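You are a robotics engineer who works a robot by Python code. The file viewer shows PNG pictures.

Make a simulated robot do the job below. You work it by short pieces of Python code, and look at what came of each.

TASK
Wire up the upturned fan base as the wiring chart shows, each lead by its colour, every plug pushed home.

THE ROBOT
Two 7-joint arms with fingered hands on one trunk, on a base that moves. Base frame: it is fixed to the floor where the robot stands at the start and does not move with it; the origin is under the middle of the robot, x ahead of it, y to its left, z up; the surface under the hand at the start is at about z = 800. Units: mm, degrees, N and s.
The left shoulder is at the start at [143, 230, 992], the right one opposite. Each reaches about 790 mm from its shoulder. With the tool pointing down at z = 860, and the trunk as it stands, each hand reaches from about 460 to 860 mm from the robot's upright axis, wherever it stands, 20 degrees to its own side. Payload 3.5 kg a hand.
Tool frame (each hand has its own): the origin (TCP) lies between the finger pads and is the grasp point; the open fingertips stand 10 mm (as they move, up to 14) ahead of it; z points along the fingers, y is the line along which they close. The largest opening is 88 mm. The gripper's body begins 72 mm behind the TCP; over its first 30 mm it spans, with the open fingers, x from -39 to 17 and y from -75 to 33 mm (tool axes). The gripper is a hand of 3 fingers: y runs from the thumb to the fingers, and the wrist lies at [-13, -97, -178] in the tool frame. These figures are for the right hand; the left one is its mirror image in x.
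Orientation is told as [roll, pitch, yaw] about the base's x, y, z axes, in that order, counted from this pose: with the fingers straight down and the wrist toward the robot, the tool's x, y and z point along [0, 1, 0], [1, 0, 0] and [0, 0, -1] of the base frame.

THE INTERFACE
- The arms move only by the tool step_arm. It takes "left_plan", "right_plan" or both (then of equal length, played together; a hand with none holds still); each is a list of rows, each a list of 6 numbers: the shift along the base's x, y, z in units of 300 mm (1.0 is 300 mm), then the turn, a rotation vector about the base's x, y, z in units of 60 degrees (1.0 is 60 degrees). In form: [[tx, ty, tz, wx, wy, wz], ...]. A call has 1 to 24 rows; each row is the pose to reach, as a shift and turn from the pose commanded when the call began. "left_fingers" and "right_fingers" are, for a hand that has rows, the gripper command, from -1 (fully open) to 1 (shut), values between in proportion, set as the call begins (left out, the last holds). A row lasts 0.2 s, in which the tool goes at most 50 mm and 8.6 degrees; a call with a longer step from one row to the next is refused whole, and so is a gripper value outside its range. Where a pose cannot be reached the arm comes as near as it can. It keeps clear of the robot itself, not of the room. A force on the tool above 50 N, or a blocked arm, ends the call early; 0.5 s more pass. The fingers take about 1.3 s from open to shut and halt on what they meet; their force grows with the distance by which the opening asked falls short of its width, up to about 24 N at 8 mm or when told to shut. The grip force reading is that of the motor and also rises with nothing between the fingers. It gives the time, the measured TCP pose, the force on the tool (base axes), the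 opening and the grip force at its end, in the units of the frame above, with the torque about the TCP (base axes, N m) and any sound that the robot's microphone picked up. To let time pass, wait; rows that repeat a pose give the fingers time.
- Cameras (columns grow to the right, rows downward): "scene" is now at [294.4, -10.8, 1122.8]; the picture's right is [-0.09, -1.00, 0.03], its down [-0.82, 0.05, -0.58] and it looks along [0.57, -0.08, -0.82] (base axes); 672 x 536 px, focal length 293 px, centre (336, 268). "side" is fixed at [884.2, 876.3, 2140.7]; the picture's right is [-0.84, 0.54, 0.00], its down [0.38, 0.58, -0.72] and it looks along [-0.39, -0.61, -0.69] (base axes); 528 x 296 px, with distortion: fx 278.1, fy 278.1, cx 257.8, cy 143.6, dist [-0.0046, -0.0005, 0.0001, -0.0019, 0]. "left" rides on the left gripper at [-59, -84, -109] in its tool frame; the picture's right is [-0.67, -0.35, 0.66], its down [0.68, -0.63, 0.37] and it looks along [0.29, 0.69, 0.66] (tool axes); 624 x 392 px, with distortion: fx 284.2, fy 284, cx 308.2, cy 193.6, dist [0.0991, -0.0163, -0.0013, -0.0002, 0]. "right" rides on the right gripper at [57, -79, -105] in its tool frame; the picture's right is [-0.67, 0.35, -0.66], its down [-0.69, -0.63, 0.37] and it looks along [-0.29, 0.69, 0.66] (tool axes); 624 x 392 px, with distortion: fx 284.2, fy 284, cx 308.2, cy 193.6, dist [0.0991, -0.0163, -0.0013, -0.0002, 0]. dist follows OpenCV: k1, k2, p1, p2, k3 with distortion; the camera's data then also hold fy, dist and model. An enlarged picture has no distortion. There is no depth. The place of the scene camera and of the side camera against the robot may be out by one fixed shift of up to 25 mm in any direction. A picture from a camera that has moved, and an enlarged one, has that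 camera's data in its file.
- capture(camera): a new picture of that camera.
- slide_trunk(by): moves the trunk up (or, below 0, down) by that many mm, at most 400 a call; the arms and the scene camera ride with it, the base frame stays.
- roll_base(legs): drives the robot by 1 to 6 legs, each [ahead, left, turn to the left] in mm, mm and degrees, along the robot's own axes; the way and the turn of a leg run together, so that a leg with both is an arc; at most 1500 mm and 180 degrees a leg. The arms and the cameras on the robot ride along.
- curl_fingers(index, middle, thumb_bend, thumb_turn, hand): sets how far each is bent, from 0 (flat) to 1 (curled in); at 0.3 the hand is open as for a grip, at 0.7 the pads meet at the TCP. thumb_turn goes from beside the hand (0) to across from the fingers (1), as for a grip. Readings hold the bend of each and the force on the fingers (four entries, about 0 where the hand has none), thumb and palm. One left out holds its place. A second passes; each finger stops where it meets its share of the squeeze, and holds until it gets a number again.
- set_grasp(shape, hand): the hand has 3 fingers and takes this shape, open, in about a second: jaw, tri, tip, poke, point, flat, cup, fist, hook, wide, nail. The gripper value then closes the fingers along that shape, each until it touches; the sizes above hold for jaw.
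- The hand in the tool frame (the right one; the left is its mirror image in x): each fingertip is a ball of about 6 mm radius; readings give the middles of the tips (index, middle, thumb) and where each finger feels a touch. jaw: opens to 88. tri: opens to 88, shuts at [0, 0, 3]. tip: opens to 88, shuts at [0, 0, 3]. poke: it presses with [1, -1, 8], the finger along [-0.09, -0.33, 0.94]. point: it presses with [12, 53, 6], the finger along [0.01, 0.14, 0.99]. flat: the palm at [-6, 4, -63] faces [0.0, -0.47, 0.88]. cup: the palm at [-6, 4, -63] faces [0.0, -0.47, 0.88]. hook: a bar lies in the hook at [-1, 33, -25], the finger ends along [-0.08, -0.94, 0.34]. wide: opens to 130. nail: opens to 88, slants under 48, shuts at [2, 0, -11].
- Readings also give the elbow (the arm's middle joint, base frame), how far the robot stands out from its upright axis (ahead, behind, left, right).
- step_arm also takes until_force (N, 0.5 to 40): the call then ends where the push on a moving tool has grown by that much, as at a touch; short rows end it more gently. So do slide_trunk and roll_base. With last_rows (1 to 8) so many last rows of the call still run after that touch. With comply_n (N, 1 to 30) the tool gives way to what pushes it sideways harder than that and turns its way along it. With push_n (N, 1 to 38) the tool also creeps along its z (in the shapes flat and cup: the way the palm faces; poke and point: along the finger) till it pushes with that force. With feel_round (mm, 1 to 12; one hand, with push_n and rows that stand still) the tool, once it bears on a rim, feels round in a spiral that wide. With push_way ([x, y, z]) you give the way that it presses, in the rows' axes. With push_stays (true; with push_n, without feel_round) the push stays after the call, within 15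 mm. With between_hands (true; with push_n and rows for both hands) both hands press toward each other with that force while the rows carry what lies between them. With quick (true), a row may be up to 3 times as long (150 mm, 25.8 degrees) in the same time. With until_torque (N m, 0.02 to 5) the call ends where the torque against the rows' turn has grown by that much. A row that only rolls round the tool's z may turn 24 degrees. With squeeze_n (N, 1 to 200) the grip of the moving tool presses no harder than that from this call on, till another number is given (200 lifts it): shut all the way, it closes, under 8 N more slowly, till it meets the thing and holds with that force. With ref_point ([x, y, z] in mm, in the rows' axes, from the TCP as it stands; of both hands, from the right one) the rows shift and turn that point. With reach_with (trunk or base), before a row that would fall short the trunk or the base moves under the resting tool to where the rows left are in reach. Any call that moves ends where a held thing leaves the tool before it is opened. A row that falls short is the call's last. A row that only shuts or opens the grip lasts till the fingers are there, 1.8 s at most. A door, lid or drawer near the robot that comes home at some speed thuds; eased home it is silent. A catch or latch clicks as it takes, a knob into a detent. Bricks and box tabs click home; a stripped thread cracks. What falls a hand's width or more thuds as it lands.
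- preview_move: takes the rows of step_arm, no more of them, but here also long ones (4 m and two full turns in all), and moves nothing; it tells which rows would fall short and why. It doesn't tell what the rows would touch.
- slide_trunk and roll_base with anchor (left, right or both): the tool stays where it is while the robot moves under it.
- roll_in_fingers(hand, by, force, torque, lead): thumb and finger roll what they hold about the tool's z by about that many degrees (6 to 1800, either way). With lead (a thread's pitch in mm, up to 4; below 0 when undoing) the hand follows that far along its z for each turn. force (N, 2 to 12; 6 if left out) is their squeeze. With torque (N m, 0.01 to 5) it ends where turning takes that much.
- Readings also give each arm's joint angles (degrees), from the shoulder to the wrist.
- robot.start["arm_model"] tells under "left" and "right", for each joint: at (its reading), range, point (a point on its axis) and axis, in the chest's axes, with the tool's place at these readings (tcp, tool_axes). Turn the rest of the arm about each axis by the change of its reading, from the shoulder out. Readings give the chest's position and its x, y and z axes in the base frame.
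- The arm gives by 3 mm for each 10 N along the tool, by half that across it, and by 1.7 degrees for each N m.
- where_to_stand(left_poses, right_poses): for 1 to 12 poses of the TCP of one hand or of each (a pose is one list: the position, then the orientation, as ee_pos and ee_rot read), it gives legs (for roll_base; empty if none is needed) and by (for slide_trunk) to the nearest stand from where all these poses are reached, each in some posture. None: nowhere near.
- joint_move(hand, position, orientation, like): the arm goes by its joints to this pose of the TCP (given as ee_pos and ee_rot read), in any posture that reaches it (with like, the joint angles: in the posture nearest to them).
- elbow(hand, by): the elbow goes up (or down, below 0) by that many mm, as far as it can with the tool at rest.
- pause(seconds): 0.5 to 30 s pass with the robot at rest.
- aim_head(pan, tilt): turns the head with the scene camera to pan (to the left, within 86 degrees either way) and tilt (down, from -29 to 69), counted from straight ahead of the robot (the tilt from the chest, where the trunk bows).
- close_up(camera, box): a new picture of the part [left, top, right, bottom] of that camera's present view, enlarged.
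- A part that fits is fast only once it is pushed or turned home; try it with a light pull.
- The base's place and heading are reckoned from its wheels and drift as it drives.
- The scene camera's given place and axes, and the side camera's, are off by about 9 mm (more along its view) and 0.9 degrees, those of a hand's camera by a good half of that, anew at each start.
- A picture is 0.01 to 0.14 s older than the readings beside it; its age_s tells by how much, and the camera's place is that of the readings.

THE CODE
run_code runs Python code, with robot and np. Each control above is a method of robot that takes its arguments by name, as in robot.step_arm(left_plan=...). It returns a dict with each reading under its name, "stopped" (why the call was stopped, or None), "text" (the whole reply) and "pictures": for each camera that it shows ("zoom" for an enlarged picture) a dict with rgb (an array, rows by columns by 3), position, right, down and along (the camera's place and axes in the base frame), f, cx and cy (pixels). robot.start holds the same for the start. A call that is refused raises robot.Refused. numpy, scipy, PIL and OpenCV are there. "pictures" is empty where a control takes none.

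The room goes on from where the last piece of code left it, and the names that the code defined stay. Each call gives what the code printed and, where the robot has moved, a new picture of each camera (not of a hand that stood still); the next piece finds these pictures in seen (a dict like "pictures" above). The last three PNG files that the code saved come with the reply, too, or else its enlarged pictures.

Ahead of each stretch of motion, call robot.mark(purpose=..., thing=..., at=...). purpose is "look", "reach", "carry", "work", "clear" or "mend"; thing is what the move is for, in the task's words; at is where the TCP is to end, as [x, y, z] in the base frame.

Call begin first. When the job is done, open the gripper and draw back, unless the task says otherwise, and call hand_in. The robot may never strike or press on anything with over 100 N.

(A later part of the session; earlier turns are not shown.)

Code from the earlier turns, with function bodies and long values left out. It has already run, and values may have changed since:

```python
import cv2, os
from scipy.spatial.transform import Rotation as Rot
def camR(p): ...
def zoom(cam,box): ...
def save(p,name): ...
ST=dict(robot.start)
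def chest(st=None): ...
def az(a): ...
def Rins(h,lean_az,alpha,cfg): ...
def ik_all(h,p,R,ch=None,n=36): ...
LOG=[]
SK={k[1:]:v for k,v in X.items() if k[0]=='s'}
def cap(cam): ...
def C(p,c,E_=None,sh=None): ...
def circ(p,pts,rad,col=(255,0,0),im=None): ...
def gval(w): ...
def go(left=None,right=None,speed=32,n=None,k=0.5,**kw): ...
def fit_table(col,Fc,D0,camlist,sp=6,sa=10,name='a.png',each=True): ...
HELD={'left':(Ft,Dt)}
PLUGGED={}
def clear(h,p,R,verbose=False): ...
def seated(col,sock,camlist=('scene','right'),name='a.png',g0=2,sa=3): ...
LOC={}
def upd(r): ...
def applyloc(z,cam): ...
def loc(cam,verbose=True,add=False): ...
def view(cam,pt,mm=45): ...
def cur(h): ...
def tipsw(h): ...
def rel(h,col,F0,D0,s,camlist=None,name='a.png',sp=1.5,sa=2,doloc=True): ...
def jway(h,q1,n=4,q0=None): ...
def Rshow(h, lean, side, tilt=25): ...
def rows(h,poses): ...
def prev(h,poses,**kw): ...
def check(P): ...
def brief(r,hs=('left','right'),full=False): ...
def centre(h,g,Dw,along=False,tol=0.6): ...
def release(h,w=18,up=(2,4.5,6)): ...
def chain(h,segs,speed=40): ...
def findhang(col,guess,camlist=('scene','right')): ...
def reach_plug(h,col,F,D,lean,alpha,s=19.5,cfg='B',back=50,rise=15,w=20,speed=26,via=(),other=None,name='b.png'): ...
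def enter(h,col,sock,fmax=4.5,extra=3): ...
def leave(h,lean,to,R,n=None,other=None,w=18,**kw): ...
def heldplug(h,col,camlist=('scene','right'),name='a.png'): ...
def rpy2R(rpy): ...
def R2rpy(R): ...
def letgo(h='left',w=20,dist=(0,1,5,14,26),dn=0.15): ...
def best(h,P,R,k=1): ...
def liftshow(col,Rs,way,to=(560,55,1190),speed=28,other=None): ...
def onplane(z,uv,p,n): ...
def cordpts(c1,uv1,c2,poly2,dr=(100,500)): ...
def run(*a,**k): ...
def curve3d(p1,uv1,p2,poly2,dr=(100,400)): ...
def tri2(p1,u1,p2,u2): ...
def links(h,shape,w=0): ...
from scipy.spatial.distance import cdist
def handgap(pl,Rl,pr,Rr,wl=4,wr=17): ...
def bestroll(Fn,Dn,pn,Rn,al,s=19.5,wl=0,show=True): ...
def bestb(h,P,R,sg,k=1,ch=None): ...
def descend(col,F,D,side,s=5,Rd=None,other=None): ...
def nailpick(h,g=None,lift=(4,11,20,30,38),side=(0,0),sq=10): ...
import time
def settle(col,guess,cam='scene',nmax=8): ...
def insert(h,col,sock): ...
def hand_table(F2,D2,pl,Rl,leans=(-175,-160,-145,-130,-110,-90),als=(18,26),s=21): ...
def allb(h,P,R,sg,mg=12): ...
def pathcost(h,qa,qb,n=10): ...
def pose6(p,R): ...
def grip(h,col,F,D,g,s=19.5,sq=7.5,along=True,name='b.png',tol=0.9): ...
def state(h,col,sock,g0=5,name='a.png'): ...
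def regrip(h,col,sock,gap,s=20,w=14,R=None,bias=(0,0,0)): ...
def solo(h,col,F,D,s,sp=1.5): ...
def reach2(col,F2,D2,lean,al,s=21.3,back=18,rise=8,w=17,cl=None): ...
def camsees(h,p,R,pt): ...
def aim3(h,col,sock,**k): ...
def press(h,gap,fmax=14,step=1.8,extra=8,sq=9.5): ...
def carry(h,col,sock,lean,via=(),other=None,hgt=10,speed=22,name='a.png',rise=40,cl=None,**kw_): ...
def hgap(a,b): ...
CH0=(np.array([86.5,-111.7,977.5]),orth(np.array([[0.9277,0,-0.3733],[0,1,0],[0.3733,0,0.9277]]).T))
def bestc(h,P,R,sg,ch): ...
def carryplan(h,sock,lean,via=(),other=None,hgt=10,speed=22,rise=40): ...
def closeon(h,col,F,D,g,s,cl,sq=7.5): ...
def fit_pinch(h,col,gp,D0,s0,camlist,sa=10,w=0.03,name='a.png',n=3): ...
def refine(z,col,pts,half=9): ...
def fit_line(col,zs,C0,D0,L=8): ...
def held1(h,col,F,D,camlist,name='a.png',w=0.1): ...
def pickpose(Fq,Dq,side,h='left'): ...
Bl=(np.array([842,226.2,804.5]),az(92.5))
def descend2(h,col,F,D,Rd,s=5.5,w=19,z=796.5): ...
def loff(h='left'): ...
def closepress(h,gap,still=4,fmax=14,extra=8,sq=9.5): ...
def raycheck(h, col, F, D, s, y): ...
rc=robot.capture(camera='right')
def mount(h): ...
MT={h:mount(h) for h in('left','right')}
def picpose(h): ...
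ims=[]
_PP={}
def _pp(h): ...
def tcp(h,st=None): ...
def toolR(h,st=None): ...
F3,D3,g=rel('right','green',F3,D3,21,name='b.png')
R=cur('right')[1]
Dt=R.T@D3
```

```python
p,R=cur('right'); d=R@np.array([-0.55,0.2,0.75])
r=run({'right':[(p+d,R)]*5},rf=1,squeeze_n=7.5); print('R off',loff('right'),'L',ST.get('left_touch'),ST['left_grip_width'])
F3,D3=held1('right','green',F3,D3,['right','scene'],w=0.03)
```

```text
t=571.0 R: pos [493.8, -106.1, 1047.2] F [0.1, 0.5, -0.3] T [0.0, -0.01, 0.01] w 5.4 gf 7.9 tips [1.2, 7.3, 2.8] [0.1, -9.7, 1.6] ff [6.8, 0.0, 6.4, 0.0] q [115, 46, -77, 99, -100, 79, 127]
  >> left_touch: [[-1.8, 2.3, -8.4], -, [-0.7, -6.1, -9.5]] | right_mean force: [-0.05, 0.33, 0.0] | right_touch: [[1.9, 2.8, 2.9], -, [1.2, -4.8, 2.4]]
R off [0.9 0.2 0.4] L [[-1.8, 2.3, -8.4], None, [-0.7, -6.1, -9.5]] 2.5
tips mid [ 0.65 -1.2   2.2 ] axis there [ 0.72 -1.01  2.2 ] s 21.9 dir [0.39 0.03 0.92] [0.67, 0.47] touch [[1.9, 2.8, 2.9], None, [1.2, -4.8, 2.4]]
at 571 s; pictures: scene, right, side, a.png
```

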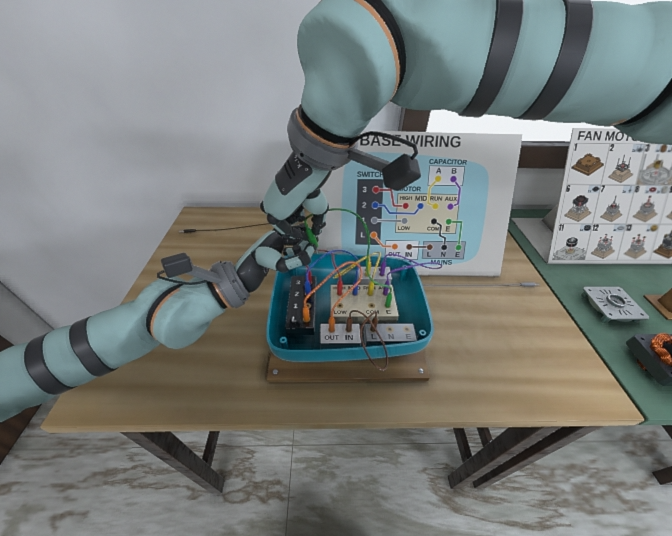

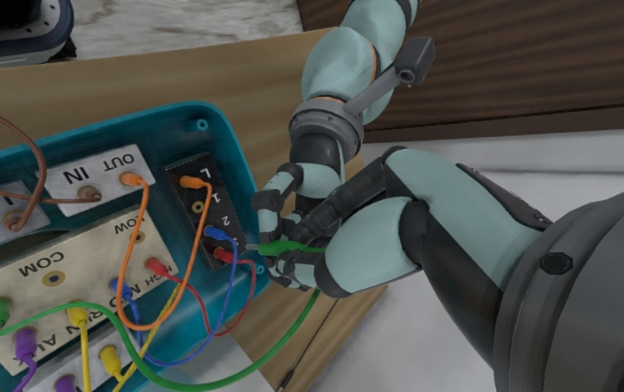

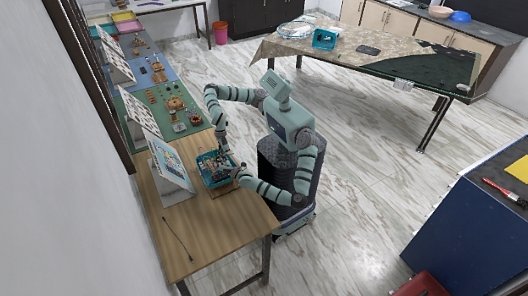

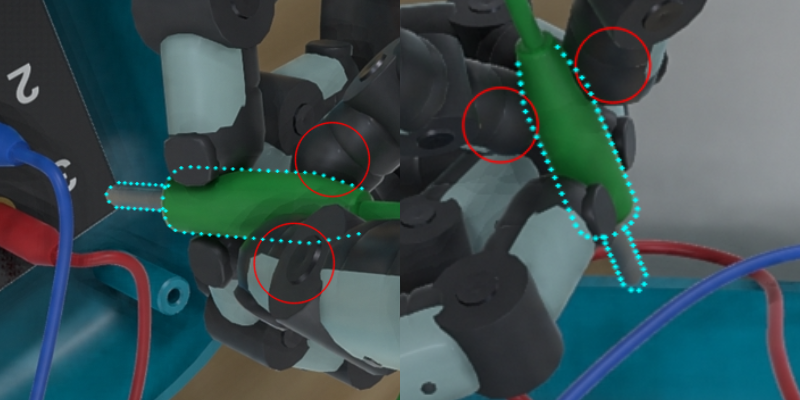

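```python
pl,Rl=cur('left'); robot.mark(purpose='clear',thing='green lead',at=[float(v) for v in pl-Rl[:,2]*45])
r=letgo('left',w=20,dist=(0,1,5,14,30,42),dn=0.05)
F3,D3=held1('right','green',F3,D3,['right','scene','left'],w=0.03)
Ft,Dt=HELD['right']; al=np.degrees(np.arctan2(Dt[0],Dt[2]))
for lean in (-105,-120,-135):
    Ri=Rins('right',lean,al,'B'); P_=SK['E']+[0,0,21]; print(lean,clear('right',P_,Ri),best('right',P_,Ri))
viaR=[(475,-190,1052),(462,-280,1035),(447,-295,1005)]
P_=carryplan('right','E',-112,via=viaR,rise=30); print(len(P_['right']))
```

```text
t=574.2 L: pos [502.1, -83.5, 1016.6] F [0.8, 0.2, 0.2] T [0.03, 0.0, 0.02] w 20.6 gf 0.2 tips [-2.1, 15.3, -11.3] [-0.8, -17.5, -11.5] ff [0.0, 0.0, 0.1, 0.0] q [56, 59, -59, 110, -121, -21, -62]
  >> right_touch: [[2.4, 3.2, 3.0], -, [0.9, -5.9, 2.5]]
tips mid [ 0.65 -1.2   2.2 ] axis there [ 0.8  -1.21  2.2 ] s 21.6 dir [0.4  0.05 0.92] [0.66, 0.75, 0.6] touch [[2.4, 3.2, 3.0], None, [0.9, -5.9, 2.5]]
-105 (36.7, 'rim', 'thumb') [([78, 62, -65, 97, -83, 103, 23], 47)]
-120 (35.4, 'rim', 'thumb') [([75, 67, -63, 103, -78, 88, 41], 41)]
-135 (35.2, 'rim', 'thumb') [([72, 71, -62, 110, -76, 73, 60], 34)]
{'right': (61.4, 'plugs', 'thumb')} every row is in reach
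18
at 574 s; pictures: scene, left, side, a.png
```

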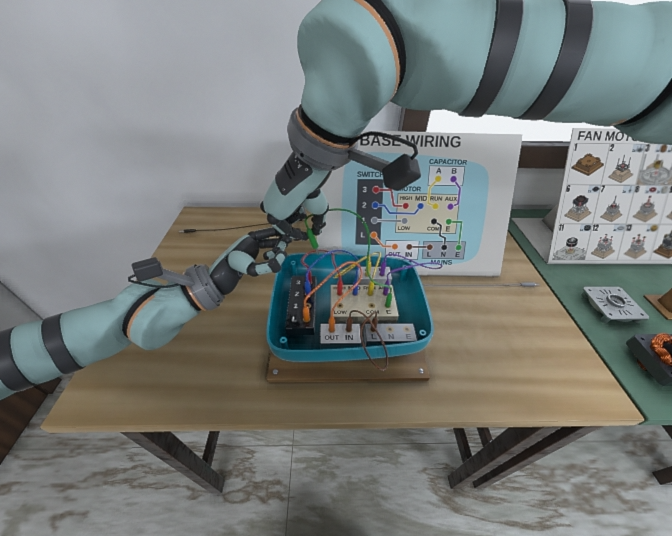

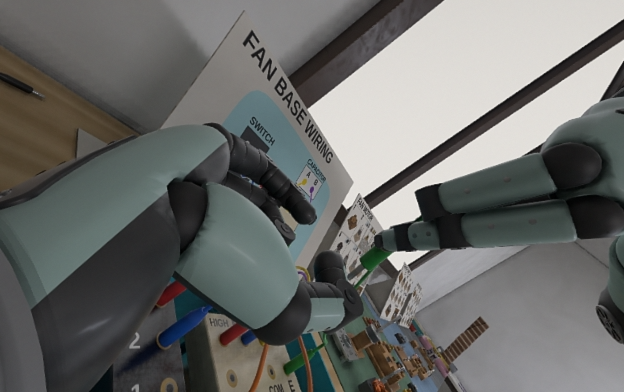

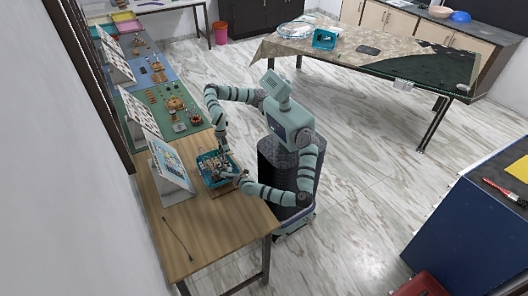

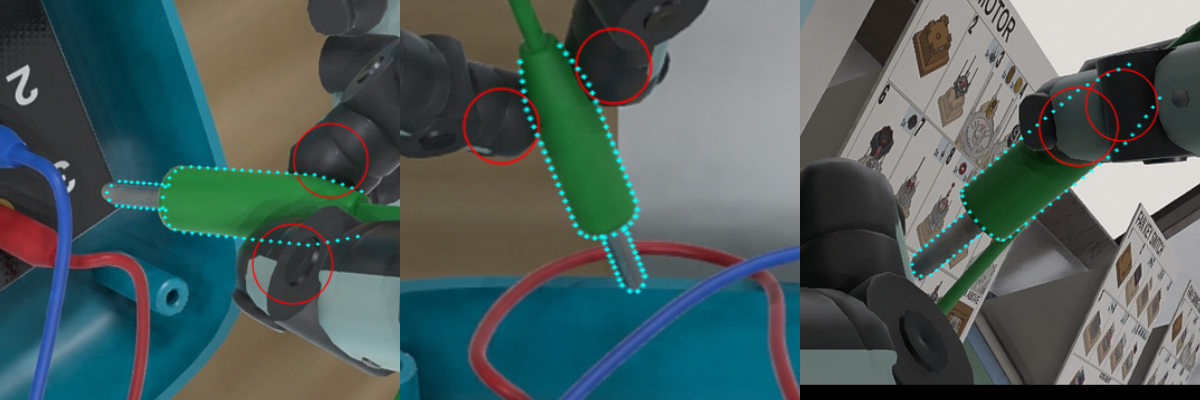

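```python
T,D=carry('right','green','E',-112,via=viaR,rise=30,cl=['right','scene'])
```

```text
t=578.6 R: pos [436.8, -248.8, 949.0] F [-0.6, 0.0, 0.3] T [-0.01, 0.01, -0.01] w 5.3 gf 7.8 tips [0.7, 6.2, 3.8] [0.1, -9.7, 1.6] ff [6.3, 0.1, 6.3, 0.0] q [87, 68, -71, 104, -74, 91, 36]
  >> right_touch: [[1.8, 3.3, 2.2], -, [0.7, -6.3, 2.9]]
 loc right 2 sockets: shift [-0.19  0.18  0.36] turn [0.01 0.01 0.  ]
 loc scene 3 sockets: shift [-0.02  0.08 -0.25] turn [0.03 0.07 0.  ]
tip - socket [-0.83 -1.54  9.9 ] dir [ 0.01  0.01 -1.  ] tilt 0.5 q [0.8, 0.37] in hand [10.07 -0.53 22.82] [0.39 0.04 0.92]
at 579 s; pictures: scene, right, side, a.png
```

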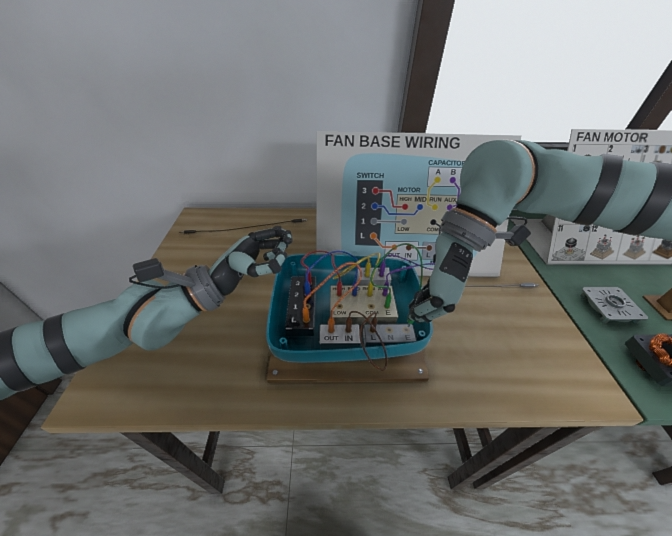

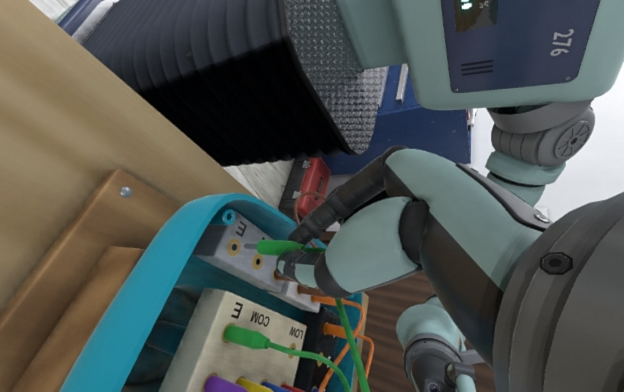

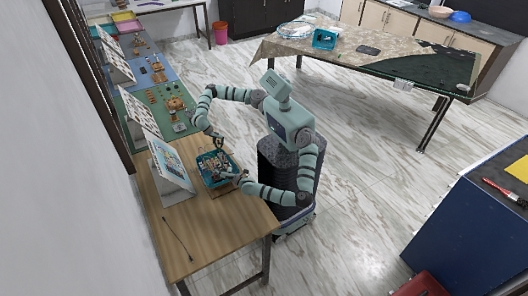

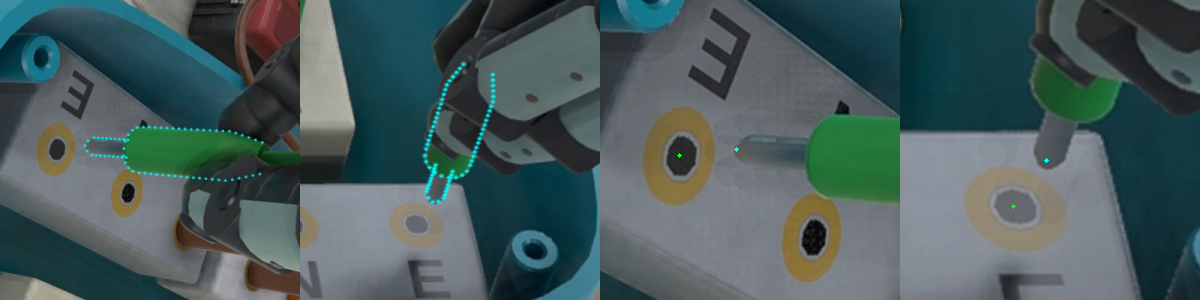

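```python
print(insert('right','green','E'))
```

```text
t=581.5 R: pos [436.8, -246.1, 930.7] F [0.2, -0.4, 1.8] T [0.01, -0.01, 0.01] w 5.2 gf 7.5 tips [0.7, 6.2, 3.8] [0.2, -10.2, 1.3] ff [6.7, 0.0, 7.0, 0.0] q [85, 67, -72, 104, -74, 89, 36]
  >> right_touch: [[0.8, 2.8, 2.2], -, [1.0, -6.2, 2.5]] | stopped in row 12 (right hand): the force on the tool changed by as much as was asked; the commanded pose now 
E gap 4.9 side [1.22 0.55] tilt 2.4 | axis in pinch [ 0.83 -0.91] s 22.0 [0.75, 0.1]
t=583.4 R: pos [436.8, -246.7, 922.7] F [0.4, 0.1, 11.9] T [-0.04, -0.02, 0.0] w 4.9 gf 10.0 tips [0.7, 6.2, 3.8] [0.2, -10.2, 1.3] ff [9.4, 0.0, 10.4, 0.0] q [84, 67, -72, 104, -75, 88, 36]
  >> right_touch: [[0.3, 2.8, 2.6], -, [-0.1, -5.9, 2.0]] | heard: snap
E gap 0.2 side [0.26 0.57] tilt 3.9 | axis in pinch [ 0.57 -1.03] s 19.9 [0.7, 0.1]
True
at 583 s; pictures: scene, right, side, a.png
```

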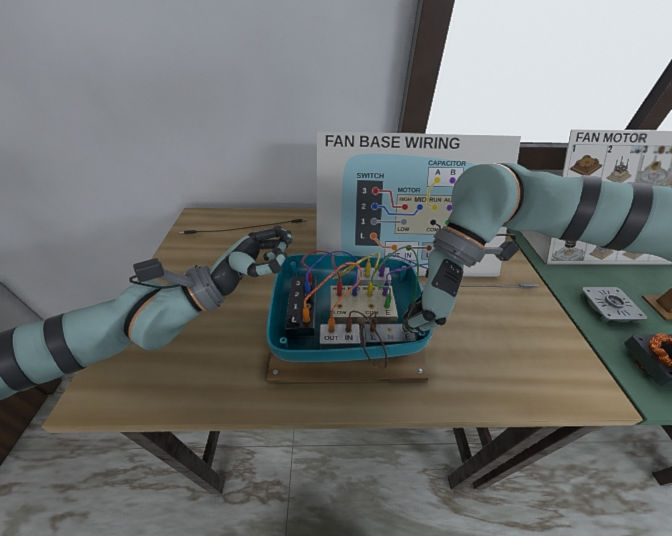

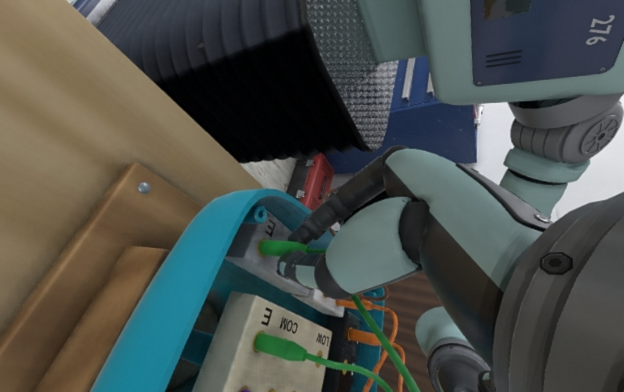

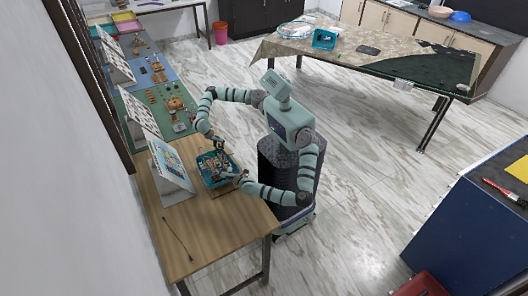

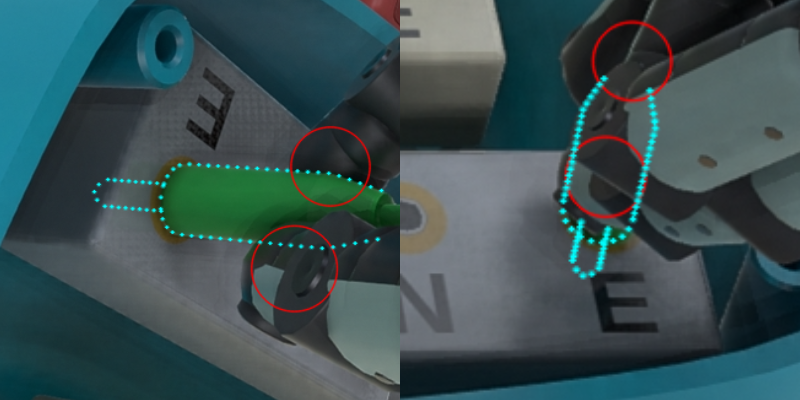

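```python
HELD.clear(); print(PLUGGED)
Pq,Rd=pickpose(*Bl,1)
print(robot.where_to_stand(left_poses=[pose6(Pq,Rd)])['text'])
print(prev('left',[(Pq+[-100,0,150],Rd),(Pq,Rd)]))
for i,r_ in enumerate(LOG[1:],1):
    a,b=LOG[i-1].get('trunk travel left (down, up)'),r_.get('trunk travel left (down, up)')
    if a and b and abs(a[0]-b[0])>20: print('trunk',a,b,LOG[i-1]['time_s'],r_['time_s'])
    a,b=LOG[i-1].get('robot x, y, heading'),r_.get('robot x, y, heading')
    if a and b and np.linalg.norm(np.array(a)-b)>20: print('base',a,b,LOG[i-1]['time_s'],r_['time_s'])
def chfor(x,z,pitch): return (np.array([x,-112,z]),Rot.from_rotvec([0,np.radians(pitch),0]).as_matrix())
print(chest(),CH0)
for ch in (chfor(103,935,25.3),chfor(118,886,29.2)):
    print([(np.round(o[0]).astype(int).tolist(),round(o[1])) for sg in(1,-1) for o in sorted([o for o in ik_all('left',Pq,Rd,ch,30) if o[0][5]*sg>0 and o[0][2]<0],key=lambda o:-o[1])[:2]])
for dx in (40,70,100):
  for nm,ch in(('up',chest()),('CH0',CH0)):
    print(dx,nm,[(np.round(o[0]).astype(int).tolist(),round(o[1])) for sg in(1,-1) for o in sorted([o for o in ik_all('left',Pq-[dx,0,0],Rd,ch,24) if o[0][5]*sg>0 and o[0][2]<0],key=lambda o:-o[1])[:1]])
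```

```text
{'HIGH': 'red', '3': 'red', 'B': 'purple', 'AUX': 'purple', 'IN': 'brown', 'L': 'brown', 'MID': 'blue', '2': 'blue', 'OUT': 'orange', 'SL': 'orange', 'A': 'yellow', 'RUN': 'yellow', 'ME': 'green', 'E': 'green'}
legs: [[150.0, 75.0, 0.0]]
by: -100.0
left hand would fall short: row 1, 2 (row 1: joint 3, 5 at its end (1 is at the shoulder); short by 89.0 mm and 25.0 degrees; the last pose is in reach with the trunk moved by -150.0 mm; with reach_with the robot looks for a place from which the rows are in reach)
base [-1.8, 2.0, -0.2] [-0.3, -112.5, 0.2] 0.9 2.7
trunk [-75.0, 380.0] [-185.0, 270.0] 351.6 354.0
(array([  27.6, -111.7, 1110.9]), array([[ 0.98, -0.  ,  0.19],
       [ 0.  ,  1.  ,  0.  ],
       [-0.19, -0.  ,  0.98]])) (array([  86.5, -111.7,  977.5]), array([[ 0.93,  0.  ,  0.37],
       [ 0.  ,  1.  ,  0.  ],
       [-0.37,  0.  ,  0.93]]))
[]
[([115, 46, -42, 22, -142, 79, 158], 14), ([117, 48, -55, 22, -130, 77, 160], 12), ([115, 46, -42, 22, 83, -79, 23], 20), ([117, 48, -55, 22, 93, -77, 23], 20)]
40 up []
40 CH0 [([90, 45, -32, 38, -149, 74, 167], 5), ([90, 45, -32, 38, 73, -74, 29], 36)]
70 up []
70 CH0 [([115, 62, -107, 57, -92, 47, -167], 5), ([81, 52, -31, 57, 75, -80, 39], 55)]
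100 up []
100 CH0 [([120, 67, -113, 70, -96, 44, -157], 15), ([75, 57, -30, 70, 77, -83, 47], 68)]
at 583 s; pictures: scene, side
```

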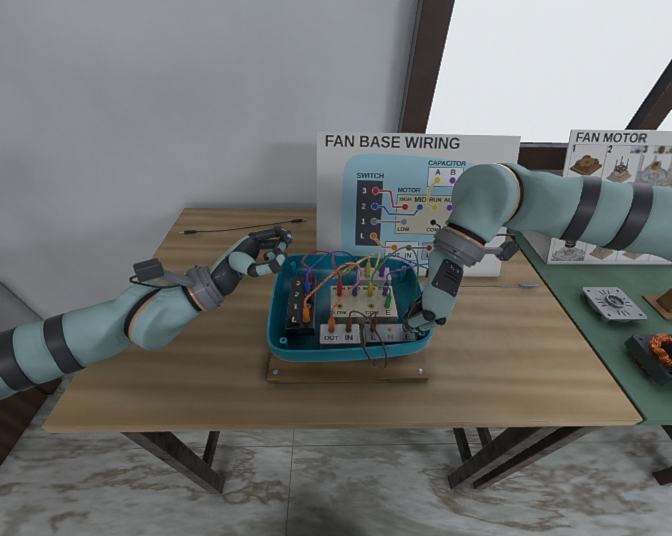

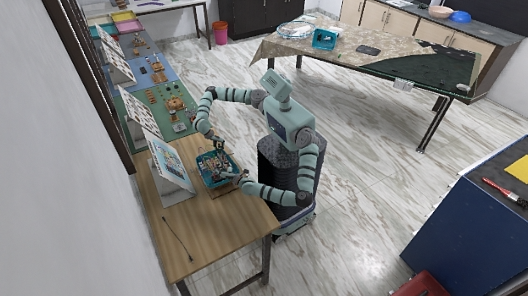

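```python
og=fit_table('grey',np.array([602,-600,804.5]),az(-93),['scene','side'],name='a.png',sp=8)
Gr=og['scene'][:2]
def sols(h,P,R,ch=None,k=2): return [(np.round(o[0]).astype(int).tolist(),round(o[1]),int(o[2][2])) for sg in(1,-1) for o in sorted([o for o in ik_all(h,P,R,ch,30) if o[0][5]*sg>0 and o[0][2]<0],key=lambda o:-o[1])[:k]]
Pq,Rd=pickpose(*Gr,1,'right'); print(Pq,Rd)
print('pick',sols('right',Pq,Rd,k=3)); print('CH0',sols('right',Pq,Rd,CH0))
print(prev('right',[(Pq+[0,0,150],Rd),(Pq,Rd)]))
Rs=Rshow('right',-84,1,15)
for P_ in ([505,-265,1190],[500,-330,1190],[500,-200,1030],[490,-225,1030]): print(P_,sols('right',np.array(P_,float),Rs))
for s in('LOW','1'):
  for lean in (105,120,135,150):
    Ri=Rins('left',lean,32,'B'); P_=SK[s]+[0,0,21]; print(s,lean,clear('left',P_,Ri),best('left',P_,Ri))
z=zoom('scene',[250,215,450,375]); save(z['rgb'],'b.png')
```

```text
grey scene [ 597.66 -598.57  804.5 ] az -93.4 [0.51]
grey side [ 598.86 -598.75  804.5 ] az -93.4 [0.51]
[ 597.67 -594.97  796.  ] [[ 0.06  1.    0.  ]
 [ 1.   -0.06  0.  ]
 [-0.    0.   -1.  ]]
pick [([34, 51, -4, 69, -149, 69, 161], 11, 965), ([98, 70, -137, 69, -37, 9, 165], 7, 1164), ([35, 58, -15, 69, -140, 62, 168], 4, 990), ([35, 58, -15, 69, 74, -62, 21], 67, 990), ([34, 51, -4, 69, 69, -69, 18], 67, 965), ([65, 76, -79, 69, 94, -31, 26], 67, 1100)]
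CH0 [([-16, 139, -7, 95, -15, 10, 149], 8, 1159), ([143, 100, -141, 95, -96, 37, -166], 6, 1076), ([33, 94, -15, 95, 95, -58, 38], 49, 999), ([28, 85, -2, 95, 92, -69, 38], 49, 957)]
every row is in reach
[505, -265, 1190] [([58, 84, -27, 113, -64, 36, -136], 31, 1142), ([51, 75, -13, 113, -80, 47, -130], 31, 1098), ([51, 75, -13, 113, 124, -47, 74], 31, 1098), ([48, 65, -4, 113, 118, -58, 82], 31, 1057)]
[500, -330, 1190] [([39, 83, -6, 108, -61, 49, -149], 23, 1116), ([45, 92, -19, 108, -43, 42, -159], 13, 1161), ([39, 83, -6, 108, 145, -49, 56], 19, 1116), ([45, 92, -19, 108, 159, -42, 42], 5, 1161)]
[500, -200, 1030] [([61, 77, -57, 119, -71, 6, -129], 25, 1104), ([47, 70, -40, 119, -91, 18, -121], 25, 1055), ([61, 77, -57, 119, 112, -6, 54], 25, 1104), ([47, 70, -40, 119, 98, -18, 68], 25, 1055)]
[490, -225, 1030] [([51, 79, -48, 120, -57, 10, -148], 24, 1096), ([39, 71, -31, 120, -83, 22, -132], 24, 1047), ([51, 79, -48, 120, 128, -10, 38], 24, 1096), ([39, 71, -31, 120, 108, -22, 59], 24, 1047)]
LOW 105 (10.3, 'plugs', 'thumb') [([91, 35, -75, 72, -72, 90, 24], 58)]
LOW 120 (7.9, 'plugs', 'thumb') [([82, 38, -63, 83, -82, 79, 49], 61)]
LOW 135 (12.5, 'plugs', 'thumb') [([83, 43, -67, 94, -84, 61, 73], 50)]
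LOW 150 (13.7, 'plugs', 'thumb') [([85, 47, -72, 102, -95, 48, 103], 42)]
1 105 (23.6, 'plugs', 'finger') [([87, 42, -71, 76, -76, 95, 21], 65)]
1 120 (21.2, 'plugs', 'finger') [([76, 44, -58, 87, -86, 85, 44], 57)]
1 135 (20.9, 'plugs', 'finger') [([76, 50, -60, 97, -85, 68, 67], 47)]
1 150 (22.8, 'plugs', 'finger') [([77, 54, -64, 105, -94, 53, 94], 39)]
at 583 s; pictures: scene, side, a.png, b.png
```

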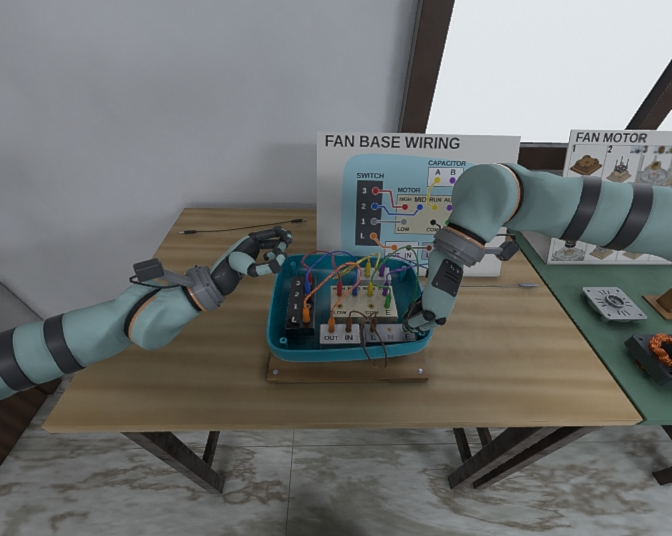

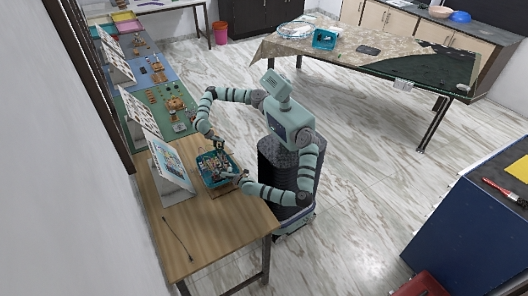

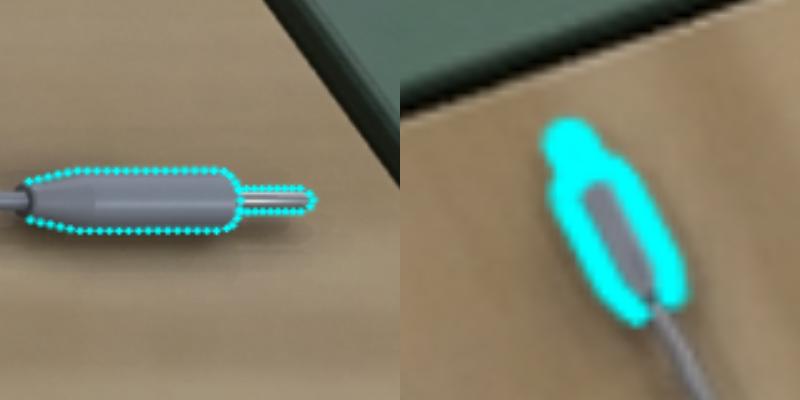

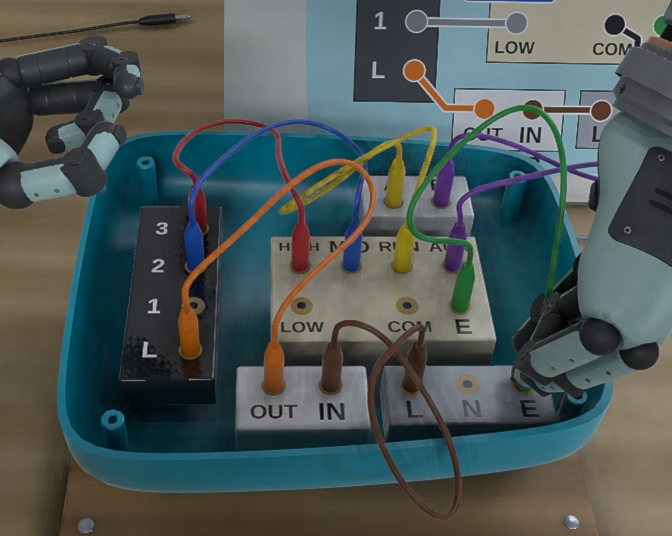

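```python
SHAPE={'left':'nail','right':'tip'}
def handgap(pl,Rl,pr,Rr,wl=4,wr=17):
    A,ra=links('left',SHAPE['left'],wl); B,rb=links('right',SHAPE['right'],wr)
    return float((cdist(pl+A@Rl.T,pr+B@Rr.T)-ra[:,None]-rb[None]).min())
p0,Ra=cur('right'); P1=np.array([440,-300,1000.]); q0=best('right',P1,Ra); print(q0)
Ph=Pq+[0,0,36]; so=sols('right',Ph,Rd,k=5); print(so)
qR=[s for s in so if s[0][5]<0][2][0]; print(qR)
for w in jway('right',qR,10,q0[0][0]): print(np.round(w[0]),np.round(w[1][:,2],2),clear('right',*w))
RWL=Rins('left',130,32,'B'); PWL=np.array([470,-30,1060.]); qL=best('left',PWL,RWL); print(qL)
for w in jway('left',qL[0][0],8): print(np.round(w[0]),np.round(w[1][:,2],2),clear('left',*w))
for P_ in ([480,-150,1250],[480,-190,1240],[480,-230,1240]): print(P_,sols('right',np.array(P_,float),Rshow('right',-84,1,8),k=2)[2:])
for lean in(-70,-80,-90):
  for tilt in(-10,0,12): print(lean,tilt,[s for s in sols('right',np.array([485,-205,1068.]),Rshow('right',lean,1,tilt),k=3) if s[0][4]+s[0][6]>0])
```

```text
[([77, 71, -54, 100, -84, 111, 27], 44)]
[([34, 54, -3, 73, -149, 74, 161], 11, 979), ([86, 80, -106, 73, -88, 25, -168], 4, 1152), ([36, 61, -14, 73, -140, 66, 169], 3, 1006), ([107, 71, -144, 73, -36, 11, 166], 3, 1193), ([70, 80, -82, 73, -100, 34, -170], 2, 1125), ([36, 61, -14, 73, 77, -66, 25], 71, 1006), ([34, 54, -3, 73, 72, -74, 22], 71, 979), ([46, 73, -42, 73, 86, -51, 28], 71, 1065), ([39, 68, -27, 73, 81, -59, 27], 71, 1035), ([56, 78, -60, 73, 91, -42, 28], 69, 1096)]
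[46, 73, -42, 73, 86, -51, 28]
[ 463. -271.  999.] [ 0.24  0.57 -0.78] (100.4, 'plugs', 'finger')
[ 500. -253. 1025.] [ 0.37  0.7  -0.61] (114.8, 'plugs', 'thumb')
[ 550. -257. 1052.] [ 0.54  0.71 -0.45] (125.6, 'rim', 'cam')
[ 606. -288. 1067.] [ 0.71  0.6  -0.36] (123.8, 'rim', 'cam')
[ 658. -341. 1063.] [ 0.83  0.41 -0.37] (124.9, 'chart', 'thumb')
[ 695. -409. 1034.] [ 0.86  0.2  -0.47] (88.8, 'chart', 'thumb')
[ 707. -478.  984.] [ 0.77  0.02 -0.64] (61.6, 'chart', 'thumb')
[ 691. -538.  922.] [ 0.57 -0.08 -0.82] (28.5, 'chart', 'finger')
[ 651. -578.  858.] [ 0.29 -0.08 -0.95] (23.0, 'chart', 'finger')
[ 593. -597.  806.] [-0.01  0.   -1.  ] (35.6, 'table', 'thumb')
[([83, 63, -50, 101, -77, 87, 60], 43)]
[ 537.  -78. 1026.] [-0.05 -0.93  0.36] (64.5, 'rim', 'palm')
[ 569.  -71. 1026.] [ 0.18 -0.9   0.4 ] (59.2, 'rim', 'finger')
[ 589.  -63. 1022.] [ 0.41 -0.84  0.35] (57.2, 'rim', 'finger')
[ 595.  -55. 1016.] [ 0.62 -0.76  0.19] (59.4, 'rim', 'finger')
[ 586.  -47. 1012.] [ 0.73 -0.68 -0.06] (69.4, 'rim', 'finger')
[ 560.  -40. 1012.] [ 0.73 -0.59 -0.35] (91.3, 'rim', 'finger')
[ 522.  -32. 1022.] [ 0.59 -0.5  -0.64] (118.9, 'plugs', 'finger')
[ 473.  -21. 1044.] [ 0.34 -0.4  -0.85] (161.6, 'plugs', 'finger')
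[480, -150, 1250] [([98, 80, -62, 119, 95, -18, 110], 25, 1212), ([82, 74, -42, 119, 94, -30, 112], 25, 1165)]
[480, -190, 1240] [([84, 84, -49, 120, 114, -20, 89], 24, 1188), ([69, 77, -30, 120, 106, -32, 98], 24, 1142)]
[480, -230, 1240] [([68, 87, -33, 118, 129, -26, 75], 26, 1169), ([58, 78, -18, 118, 118, -38, 87], 26, 1123)]
-70 -10 [([88, 76, -97, 108, 43, 48, 114], 36, 1156), ([70, 75, -74, 108, 30, 39, 127], 36, 1113), ([105, 73, -118, 108, 51, 58, 104], 29, 1195), ([30, 29, 0, 108, 126, -64, 59], 36, 886)]
-70 0 [([92, 79, -97, 110, 36, 39, 122], 34, 1173), ([72, 78, -72, 110, 17, 32, 139], 33, 1128), ([110, 75, -120, 110, 47, 49, 109], 27, 1213), ([33, 39, -6, 110, 125, -60, 58], 34, 922), ([35, 49, -14, 110, 133, -49, 49], 31, 955)]
-70 12 [([99, 81, -98, 111, 23, 30, 135], 33, 1194), ([118, 77, -122, 111, 41, 38, 117], 25, 1235), ([43, 60, -22, 111, 130, -46, 50], 33, 1010), ([39, 50, -12, 111, 123, -57, 58], 33, 971), ([37, 41, -4, 111, 119, -69, 65], 33, 937)]
-80 -10 [([55, 75, -57, 117, 45, 23, 115], 27, 1082), ([29, 51, -17, 117, 130, -26, 42], 27, 948), ([26, 41, -9, 117, 118, -38, 55], 27, 911)]
-80 0 [([56, 77, -53, 118, 22, 14, 140], 26, 1095), ([35, 61, -24, 118, 125, -23, 47], 26, 1000), ([31, 52, -14, 118, 114, -35, 59], 26, 957), ([29, 42, -7, 118, 109, -47, 66], 26, 920)]
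-80 12 [([46, 72, -34, 120, 117, -22, 56], 24, 1063), ([39, 63, -21, 120, 108, -34, 66], 24, 1015), ([35, 53, -12, 120, 105, -47, 71], 24, 972)]
-90 -10 [([58, 78, -64, 124, 91, 27, 68], 20, 1098), ([43, 72, -45, 124, 93, 14, 67], 20, 1049), ([33, 64, -31, 124, 116, 2, 45], 20, 1001)]
-90 0 [([59, 80, -59, 126, 110, 14, 53], 18, 1111), ([34, 65, -26, 126, 67, -13, 99], 18, 1011), ([28, 55, -17, 126, 79, -24, 88], 18, 965)]
-90 12 [([62, 82, -56, 128, 19, -9, 155], 16, 1127), ([46, 75, -36, 128, 61, -17, 111], 16, 1075), ([37, 66, -23, 128, 74, -29, 99], 16, 1025)]
at 583 s; pictures: none, as the robot has not moved
```

```python
robot.mark(purpose='clear',thing='green lead in mains E',at=[438.,-310.,1005.])
release('right',16); p0,Ra=cur('right')
r=go(right=[(p0+[-5,-12,35],Ra),(np.array([438,-310,1005.]),Ra)],speed=20,k=0.8)
robot.mark(purpose='reach',thing='grey lead',at=[float(v) for v in Pq])
r=robot.set_grasp(shape='nail',hand='right'); upd(r); SHAPE['right']='nail'; brief(r,['right'])
Pi=np.array([560,-585,900.]); qi=[s for s in sols('right',Pi,Rd,k=4) if s[0][5]<0]; print(qi)
qR=sorted(qi,key=lambda s:abs(s[0][2]+45))[0][0]
for w in jway('right',qR,8): print(np.round(w[0]),np.round(w[1][:,2],2),clear('right',*w))
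```

```text
t=586.0 R: pos [436.9, -309.2, 1004.6] F [-0.1, 0.4, 0.9] T [0.02, 0.03, -0.03] w 16.7 gf 0.1 tips [-0.2, 14.2, 3.1] [-0.1, -15.0, 1.3] ff [0.1, 0.1, 0.0, 0.1] q [90, 78, -70, 102, -72, 105, 25]
t=586.9 R: pos [437.0, -308.9, 1004.2] F [-0.7, -0.2, 0.4] T [0.0, 0.01, 0.01] w 84.4 gf 0.1 tips [-0.2, 48.0, 2.1] [0.1, -48.7, 3.0] ff [0.0, 0.0, 0.0, 0.0] q [90, 77, -70, 102, -73, 105, 25]
[([28, 70, -6, 90, 83, -77, 37], 54, 1034), ([58, 91, -60, 90, 92, -47, 38], 54, 1148), ([40, 85, -34, 90, 89, -57, 38], 54, 1110), ([31, 78, -17, 90, 86, -67, 38], 54, 1071)]
[ 464. -271. 1029.] [ 0.3   0.6  -0.74] (126.9, 'plugs', 'finger')
[ 514. -260. 1064.] [ 0.49  0.69 -0.54] (147.8, 'plugs', 'thumb')
[ 575. -286. 1091.] [ 0.69  0.6  -0.41] (154.2, 'rim', 'cam')
[ 631. -347. 1092.] [ 0.82  0.39 -0.41] (158.9, 'rim', 'cam')
[ 665. -426. 1060.] [ 0.82  0.15 -0.55] (131.0, 'chart', 'thumb')
[ 663. -503. 1002.] [ 0.66 -0.02 -0.75] (99.7, 'chart', 'finger')
[ 624. -560.  933.] [ 0.36 -0.07 -0.93] (79.6, 'chart', 'finger')
[ 556. -588.  877.] [-0.  0. -1.] (97.3, 'chart', 'finger')
at 587 s; pictures: scene, right, side
```

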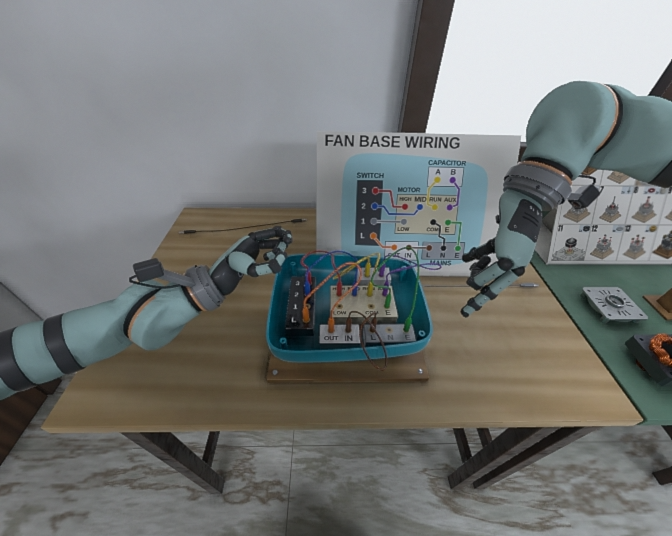

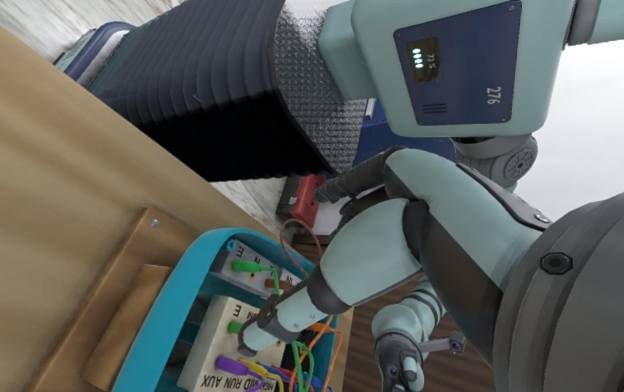

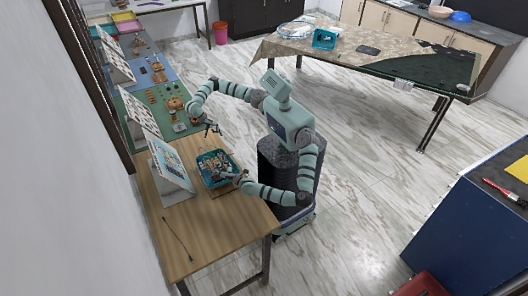

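```python
loc('scene')
for k in('ME','E'): seated('green',k,('scene','side'),name=None,g0=1)
zS=applyloc(C(zoom('scene',[280,225,450,361]),'scene'),'scene'); zD=view('side',np.array([490,-190,940.]),110)
save(zS['rgb'],'a.png'); save(cv2.resize(zD['rgb'],None,fx=2,fy=2,interpolation=cv2.INTER_CUBIC),'b.png')
```

```text
loc scene 2 sockets: shift [-0.07  0.08 -0.18] turn [ 0.03  0.07 -0.  ]
ME front - socket [-0.07 -0.11  0.34] dir [ 0.01 -0.01 -1.  ] tilt 0.9 [0.8, 0.38]
E front - socket [ 0.1  -0.2   0.18] dir [ 0.01 -0.02 -1.  ] tilt 1.5 [0.73, 0.4]
at 587 s; pictures: a.png, b.png
```

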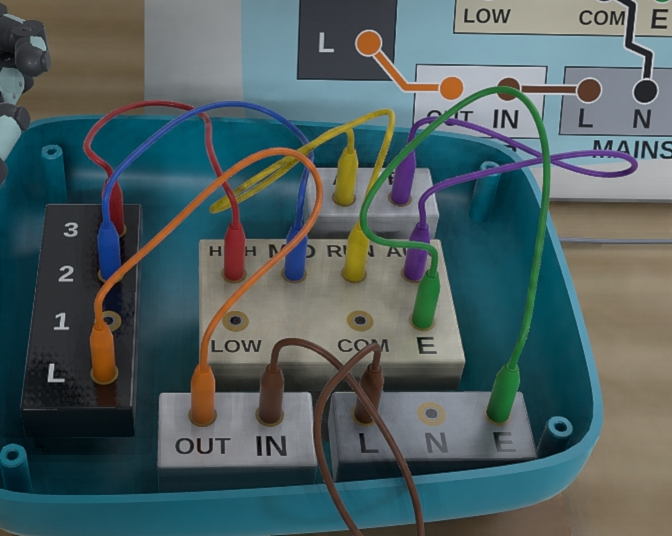

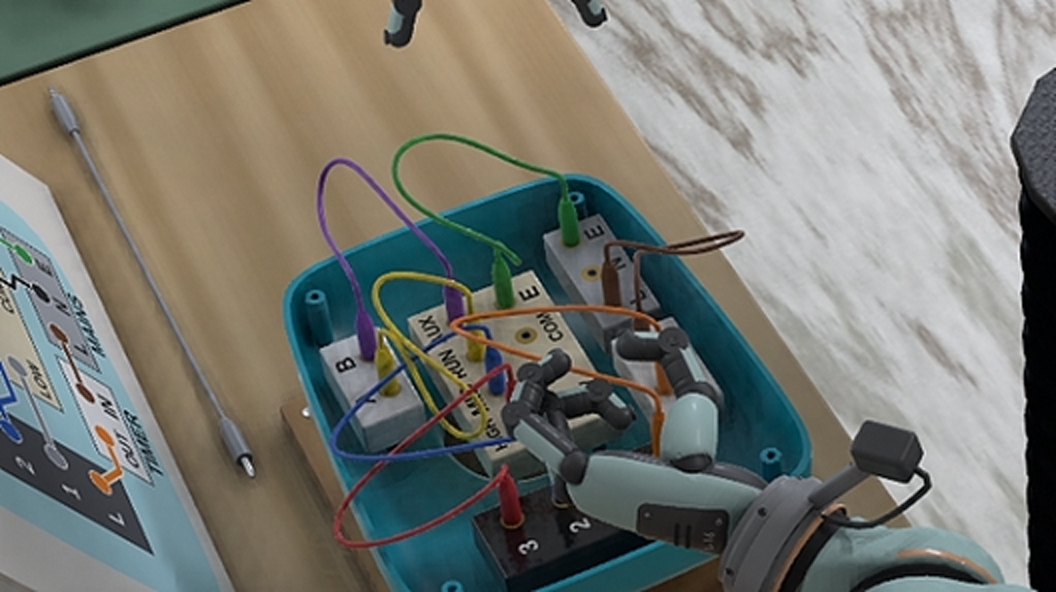

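```python
GL=curve3d(zS,[(432,255),(400,243),(372,238),(365,210),(390,168),(440,120),(490,92),(525,100),(545,150),(543,230),(530,320)],zD,np.array([(501,255),(503,246),(518,262),(500,243),(460,228),(420,208),(397,180),(398,155),(420,139),(450,137),(490,151),(530,168),(558,177),(565,195)])/2,dr=(380,520)); print(GL.round(0))
OR_=curve3d(zS,[(205,355),(212,318),(240,285),(280,252),(312,222),(319,185),(300,155)],zD,np.array([(662,340),(655,320),(620,310),(560,308),(510,311),(470,317),(455,325)])/2,dr=(380,520))
OL_=curve3d(zS,[(100,315),(108,292),(140,260),(180,225),(225,185),(270,155)],zD,np.array([(660,425),(655,400),(635,385),(590,370),(540,357),(500,347),(465,335),(455,325)])/2,dr=(380,520)); print(OR_.round(0),OL_.round(0)); save(zS['rgb'],'a.png')
```

```text
[[ 453. -214.  979.    0.]
 [ 456. -203.  982.    0.]
 [ 486. -202.  953.    0.]
 [ 490. -198.  964.    0.]
 [ 469. -199. 1007.    0.]
 [ 519. -231.  982.    0.]
 [ 521. -249.  994.    0.]
 [ 516. -262.  994.    2.]
 [ 493. -264.  989.    0.]
 [ 503. -278.  933.    0.]
 [ 446. -254.  948.    0.]]
[[ 445. -134.  938.    0.]
 [ 452. -137.  951.    0.]
 [ 465. -148.  953.    0.]
 [ 484. -166.  949.    0.]
 [ 503. -181.  945.    0.]
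 [ 524. -187.  945.    0.]
 [ 531. -179.  955.    2.]] [[ 468.  -96.  937.    0.]
 [ 472. -100.  945.    0.]
 [ 483. -112.  950.    0.]
 [ 497. -128.  953.    0.]
 [ 515. -147.  956.    0.]
 [ 530. -167.  957.    0.]]
at 587 s; pictures: a.png
```

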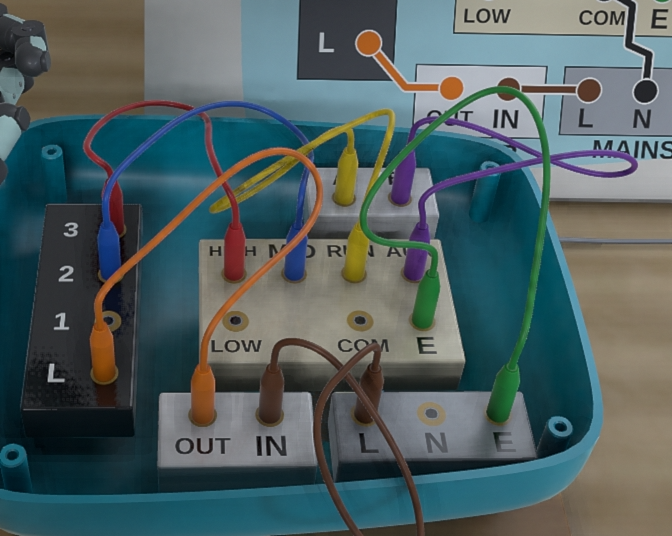

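```python
r=robot.joint_move(hand='right',position=[float(v) for v in Pi],orientation=[float(v) for v in R2rpy(Rd)],like=[float(v) for v in qR]); upd(r); brief(r,['right'])
r=go(right=[(Pq+[0,0,34],Rd)],speed=20,k=0.8,rf=gval(19))
o=fit_table('grey',*Gr,['right','scene'],sp=3,sa=5)
```

```text
t=590.6 R: pos [559.6, -585.7, 899.7] F [-0.2, -0.7, -0.3] T [0.01, 0.02, 0.02] w 86.0 gf 0.0 tips [-0.2, 48.0, 2.1] [-0.4, -49.9, 0.4] ff [0.1, 0.0, 0.1, 0.1] q [42, 87, -34, 91, 91, -60, 40]
t=591.9 R: pos [597.6, -594.7, 830.4] F [0.2, -0.2, -1.2] T [-0.03, 0.0, 0.02] w 28.9 gf 0.0 tips [1.8, 18.1, -10.4] [1.0, -17.9, -11.5] ff [0.1, 0.0, 0.0, 0.0] q [44, 74, -36, 77, 85, -55, 31]
grey right [ 597.69 -599.3   804.5 ] az -93.0 [0.38]
grey scene [ 599.09 -599.78  804.5 ] az -93.7 [0.5]
at 592 s; pictures: scene, right, side, a.png
```

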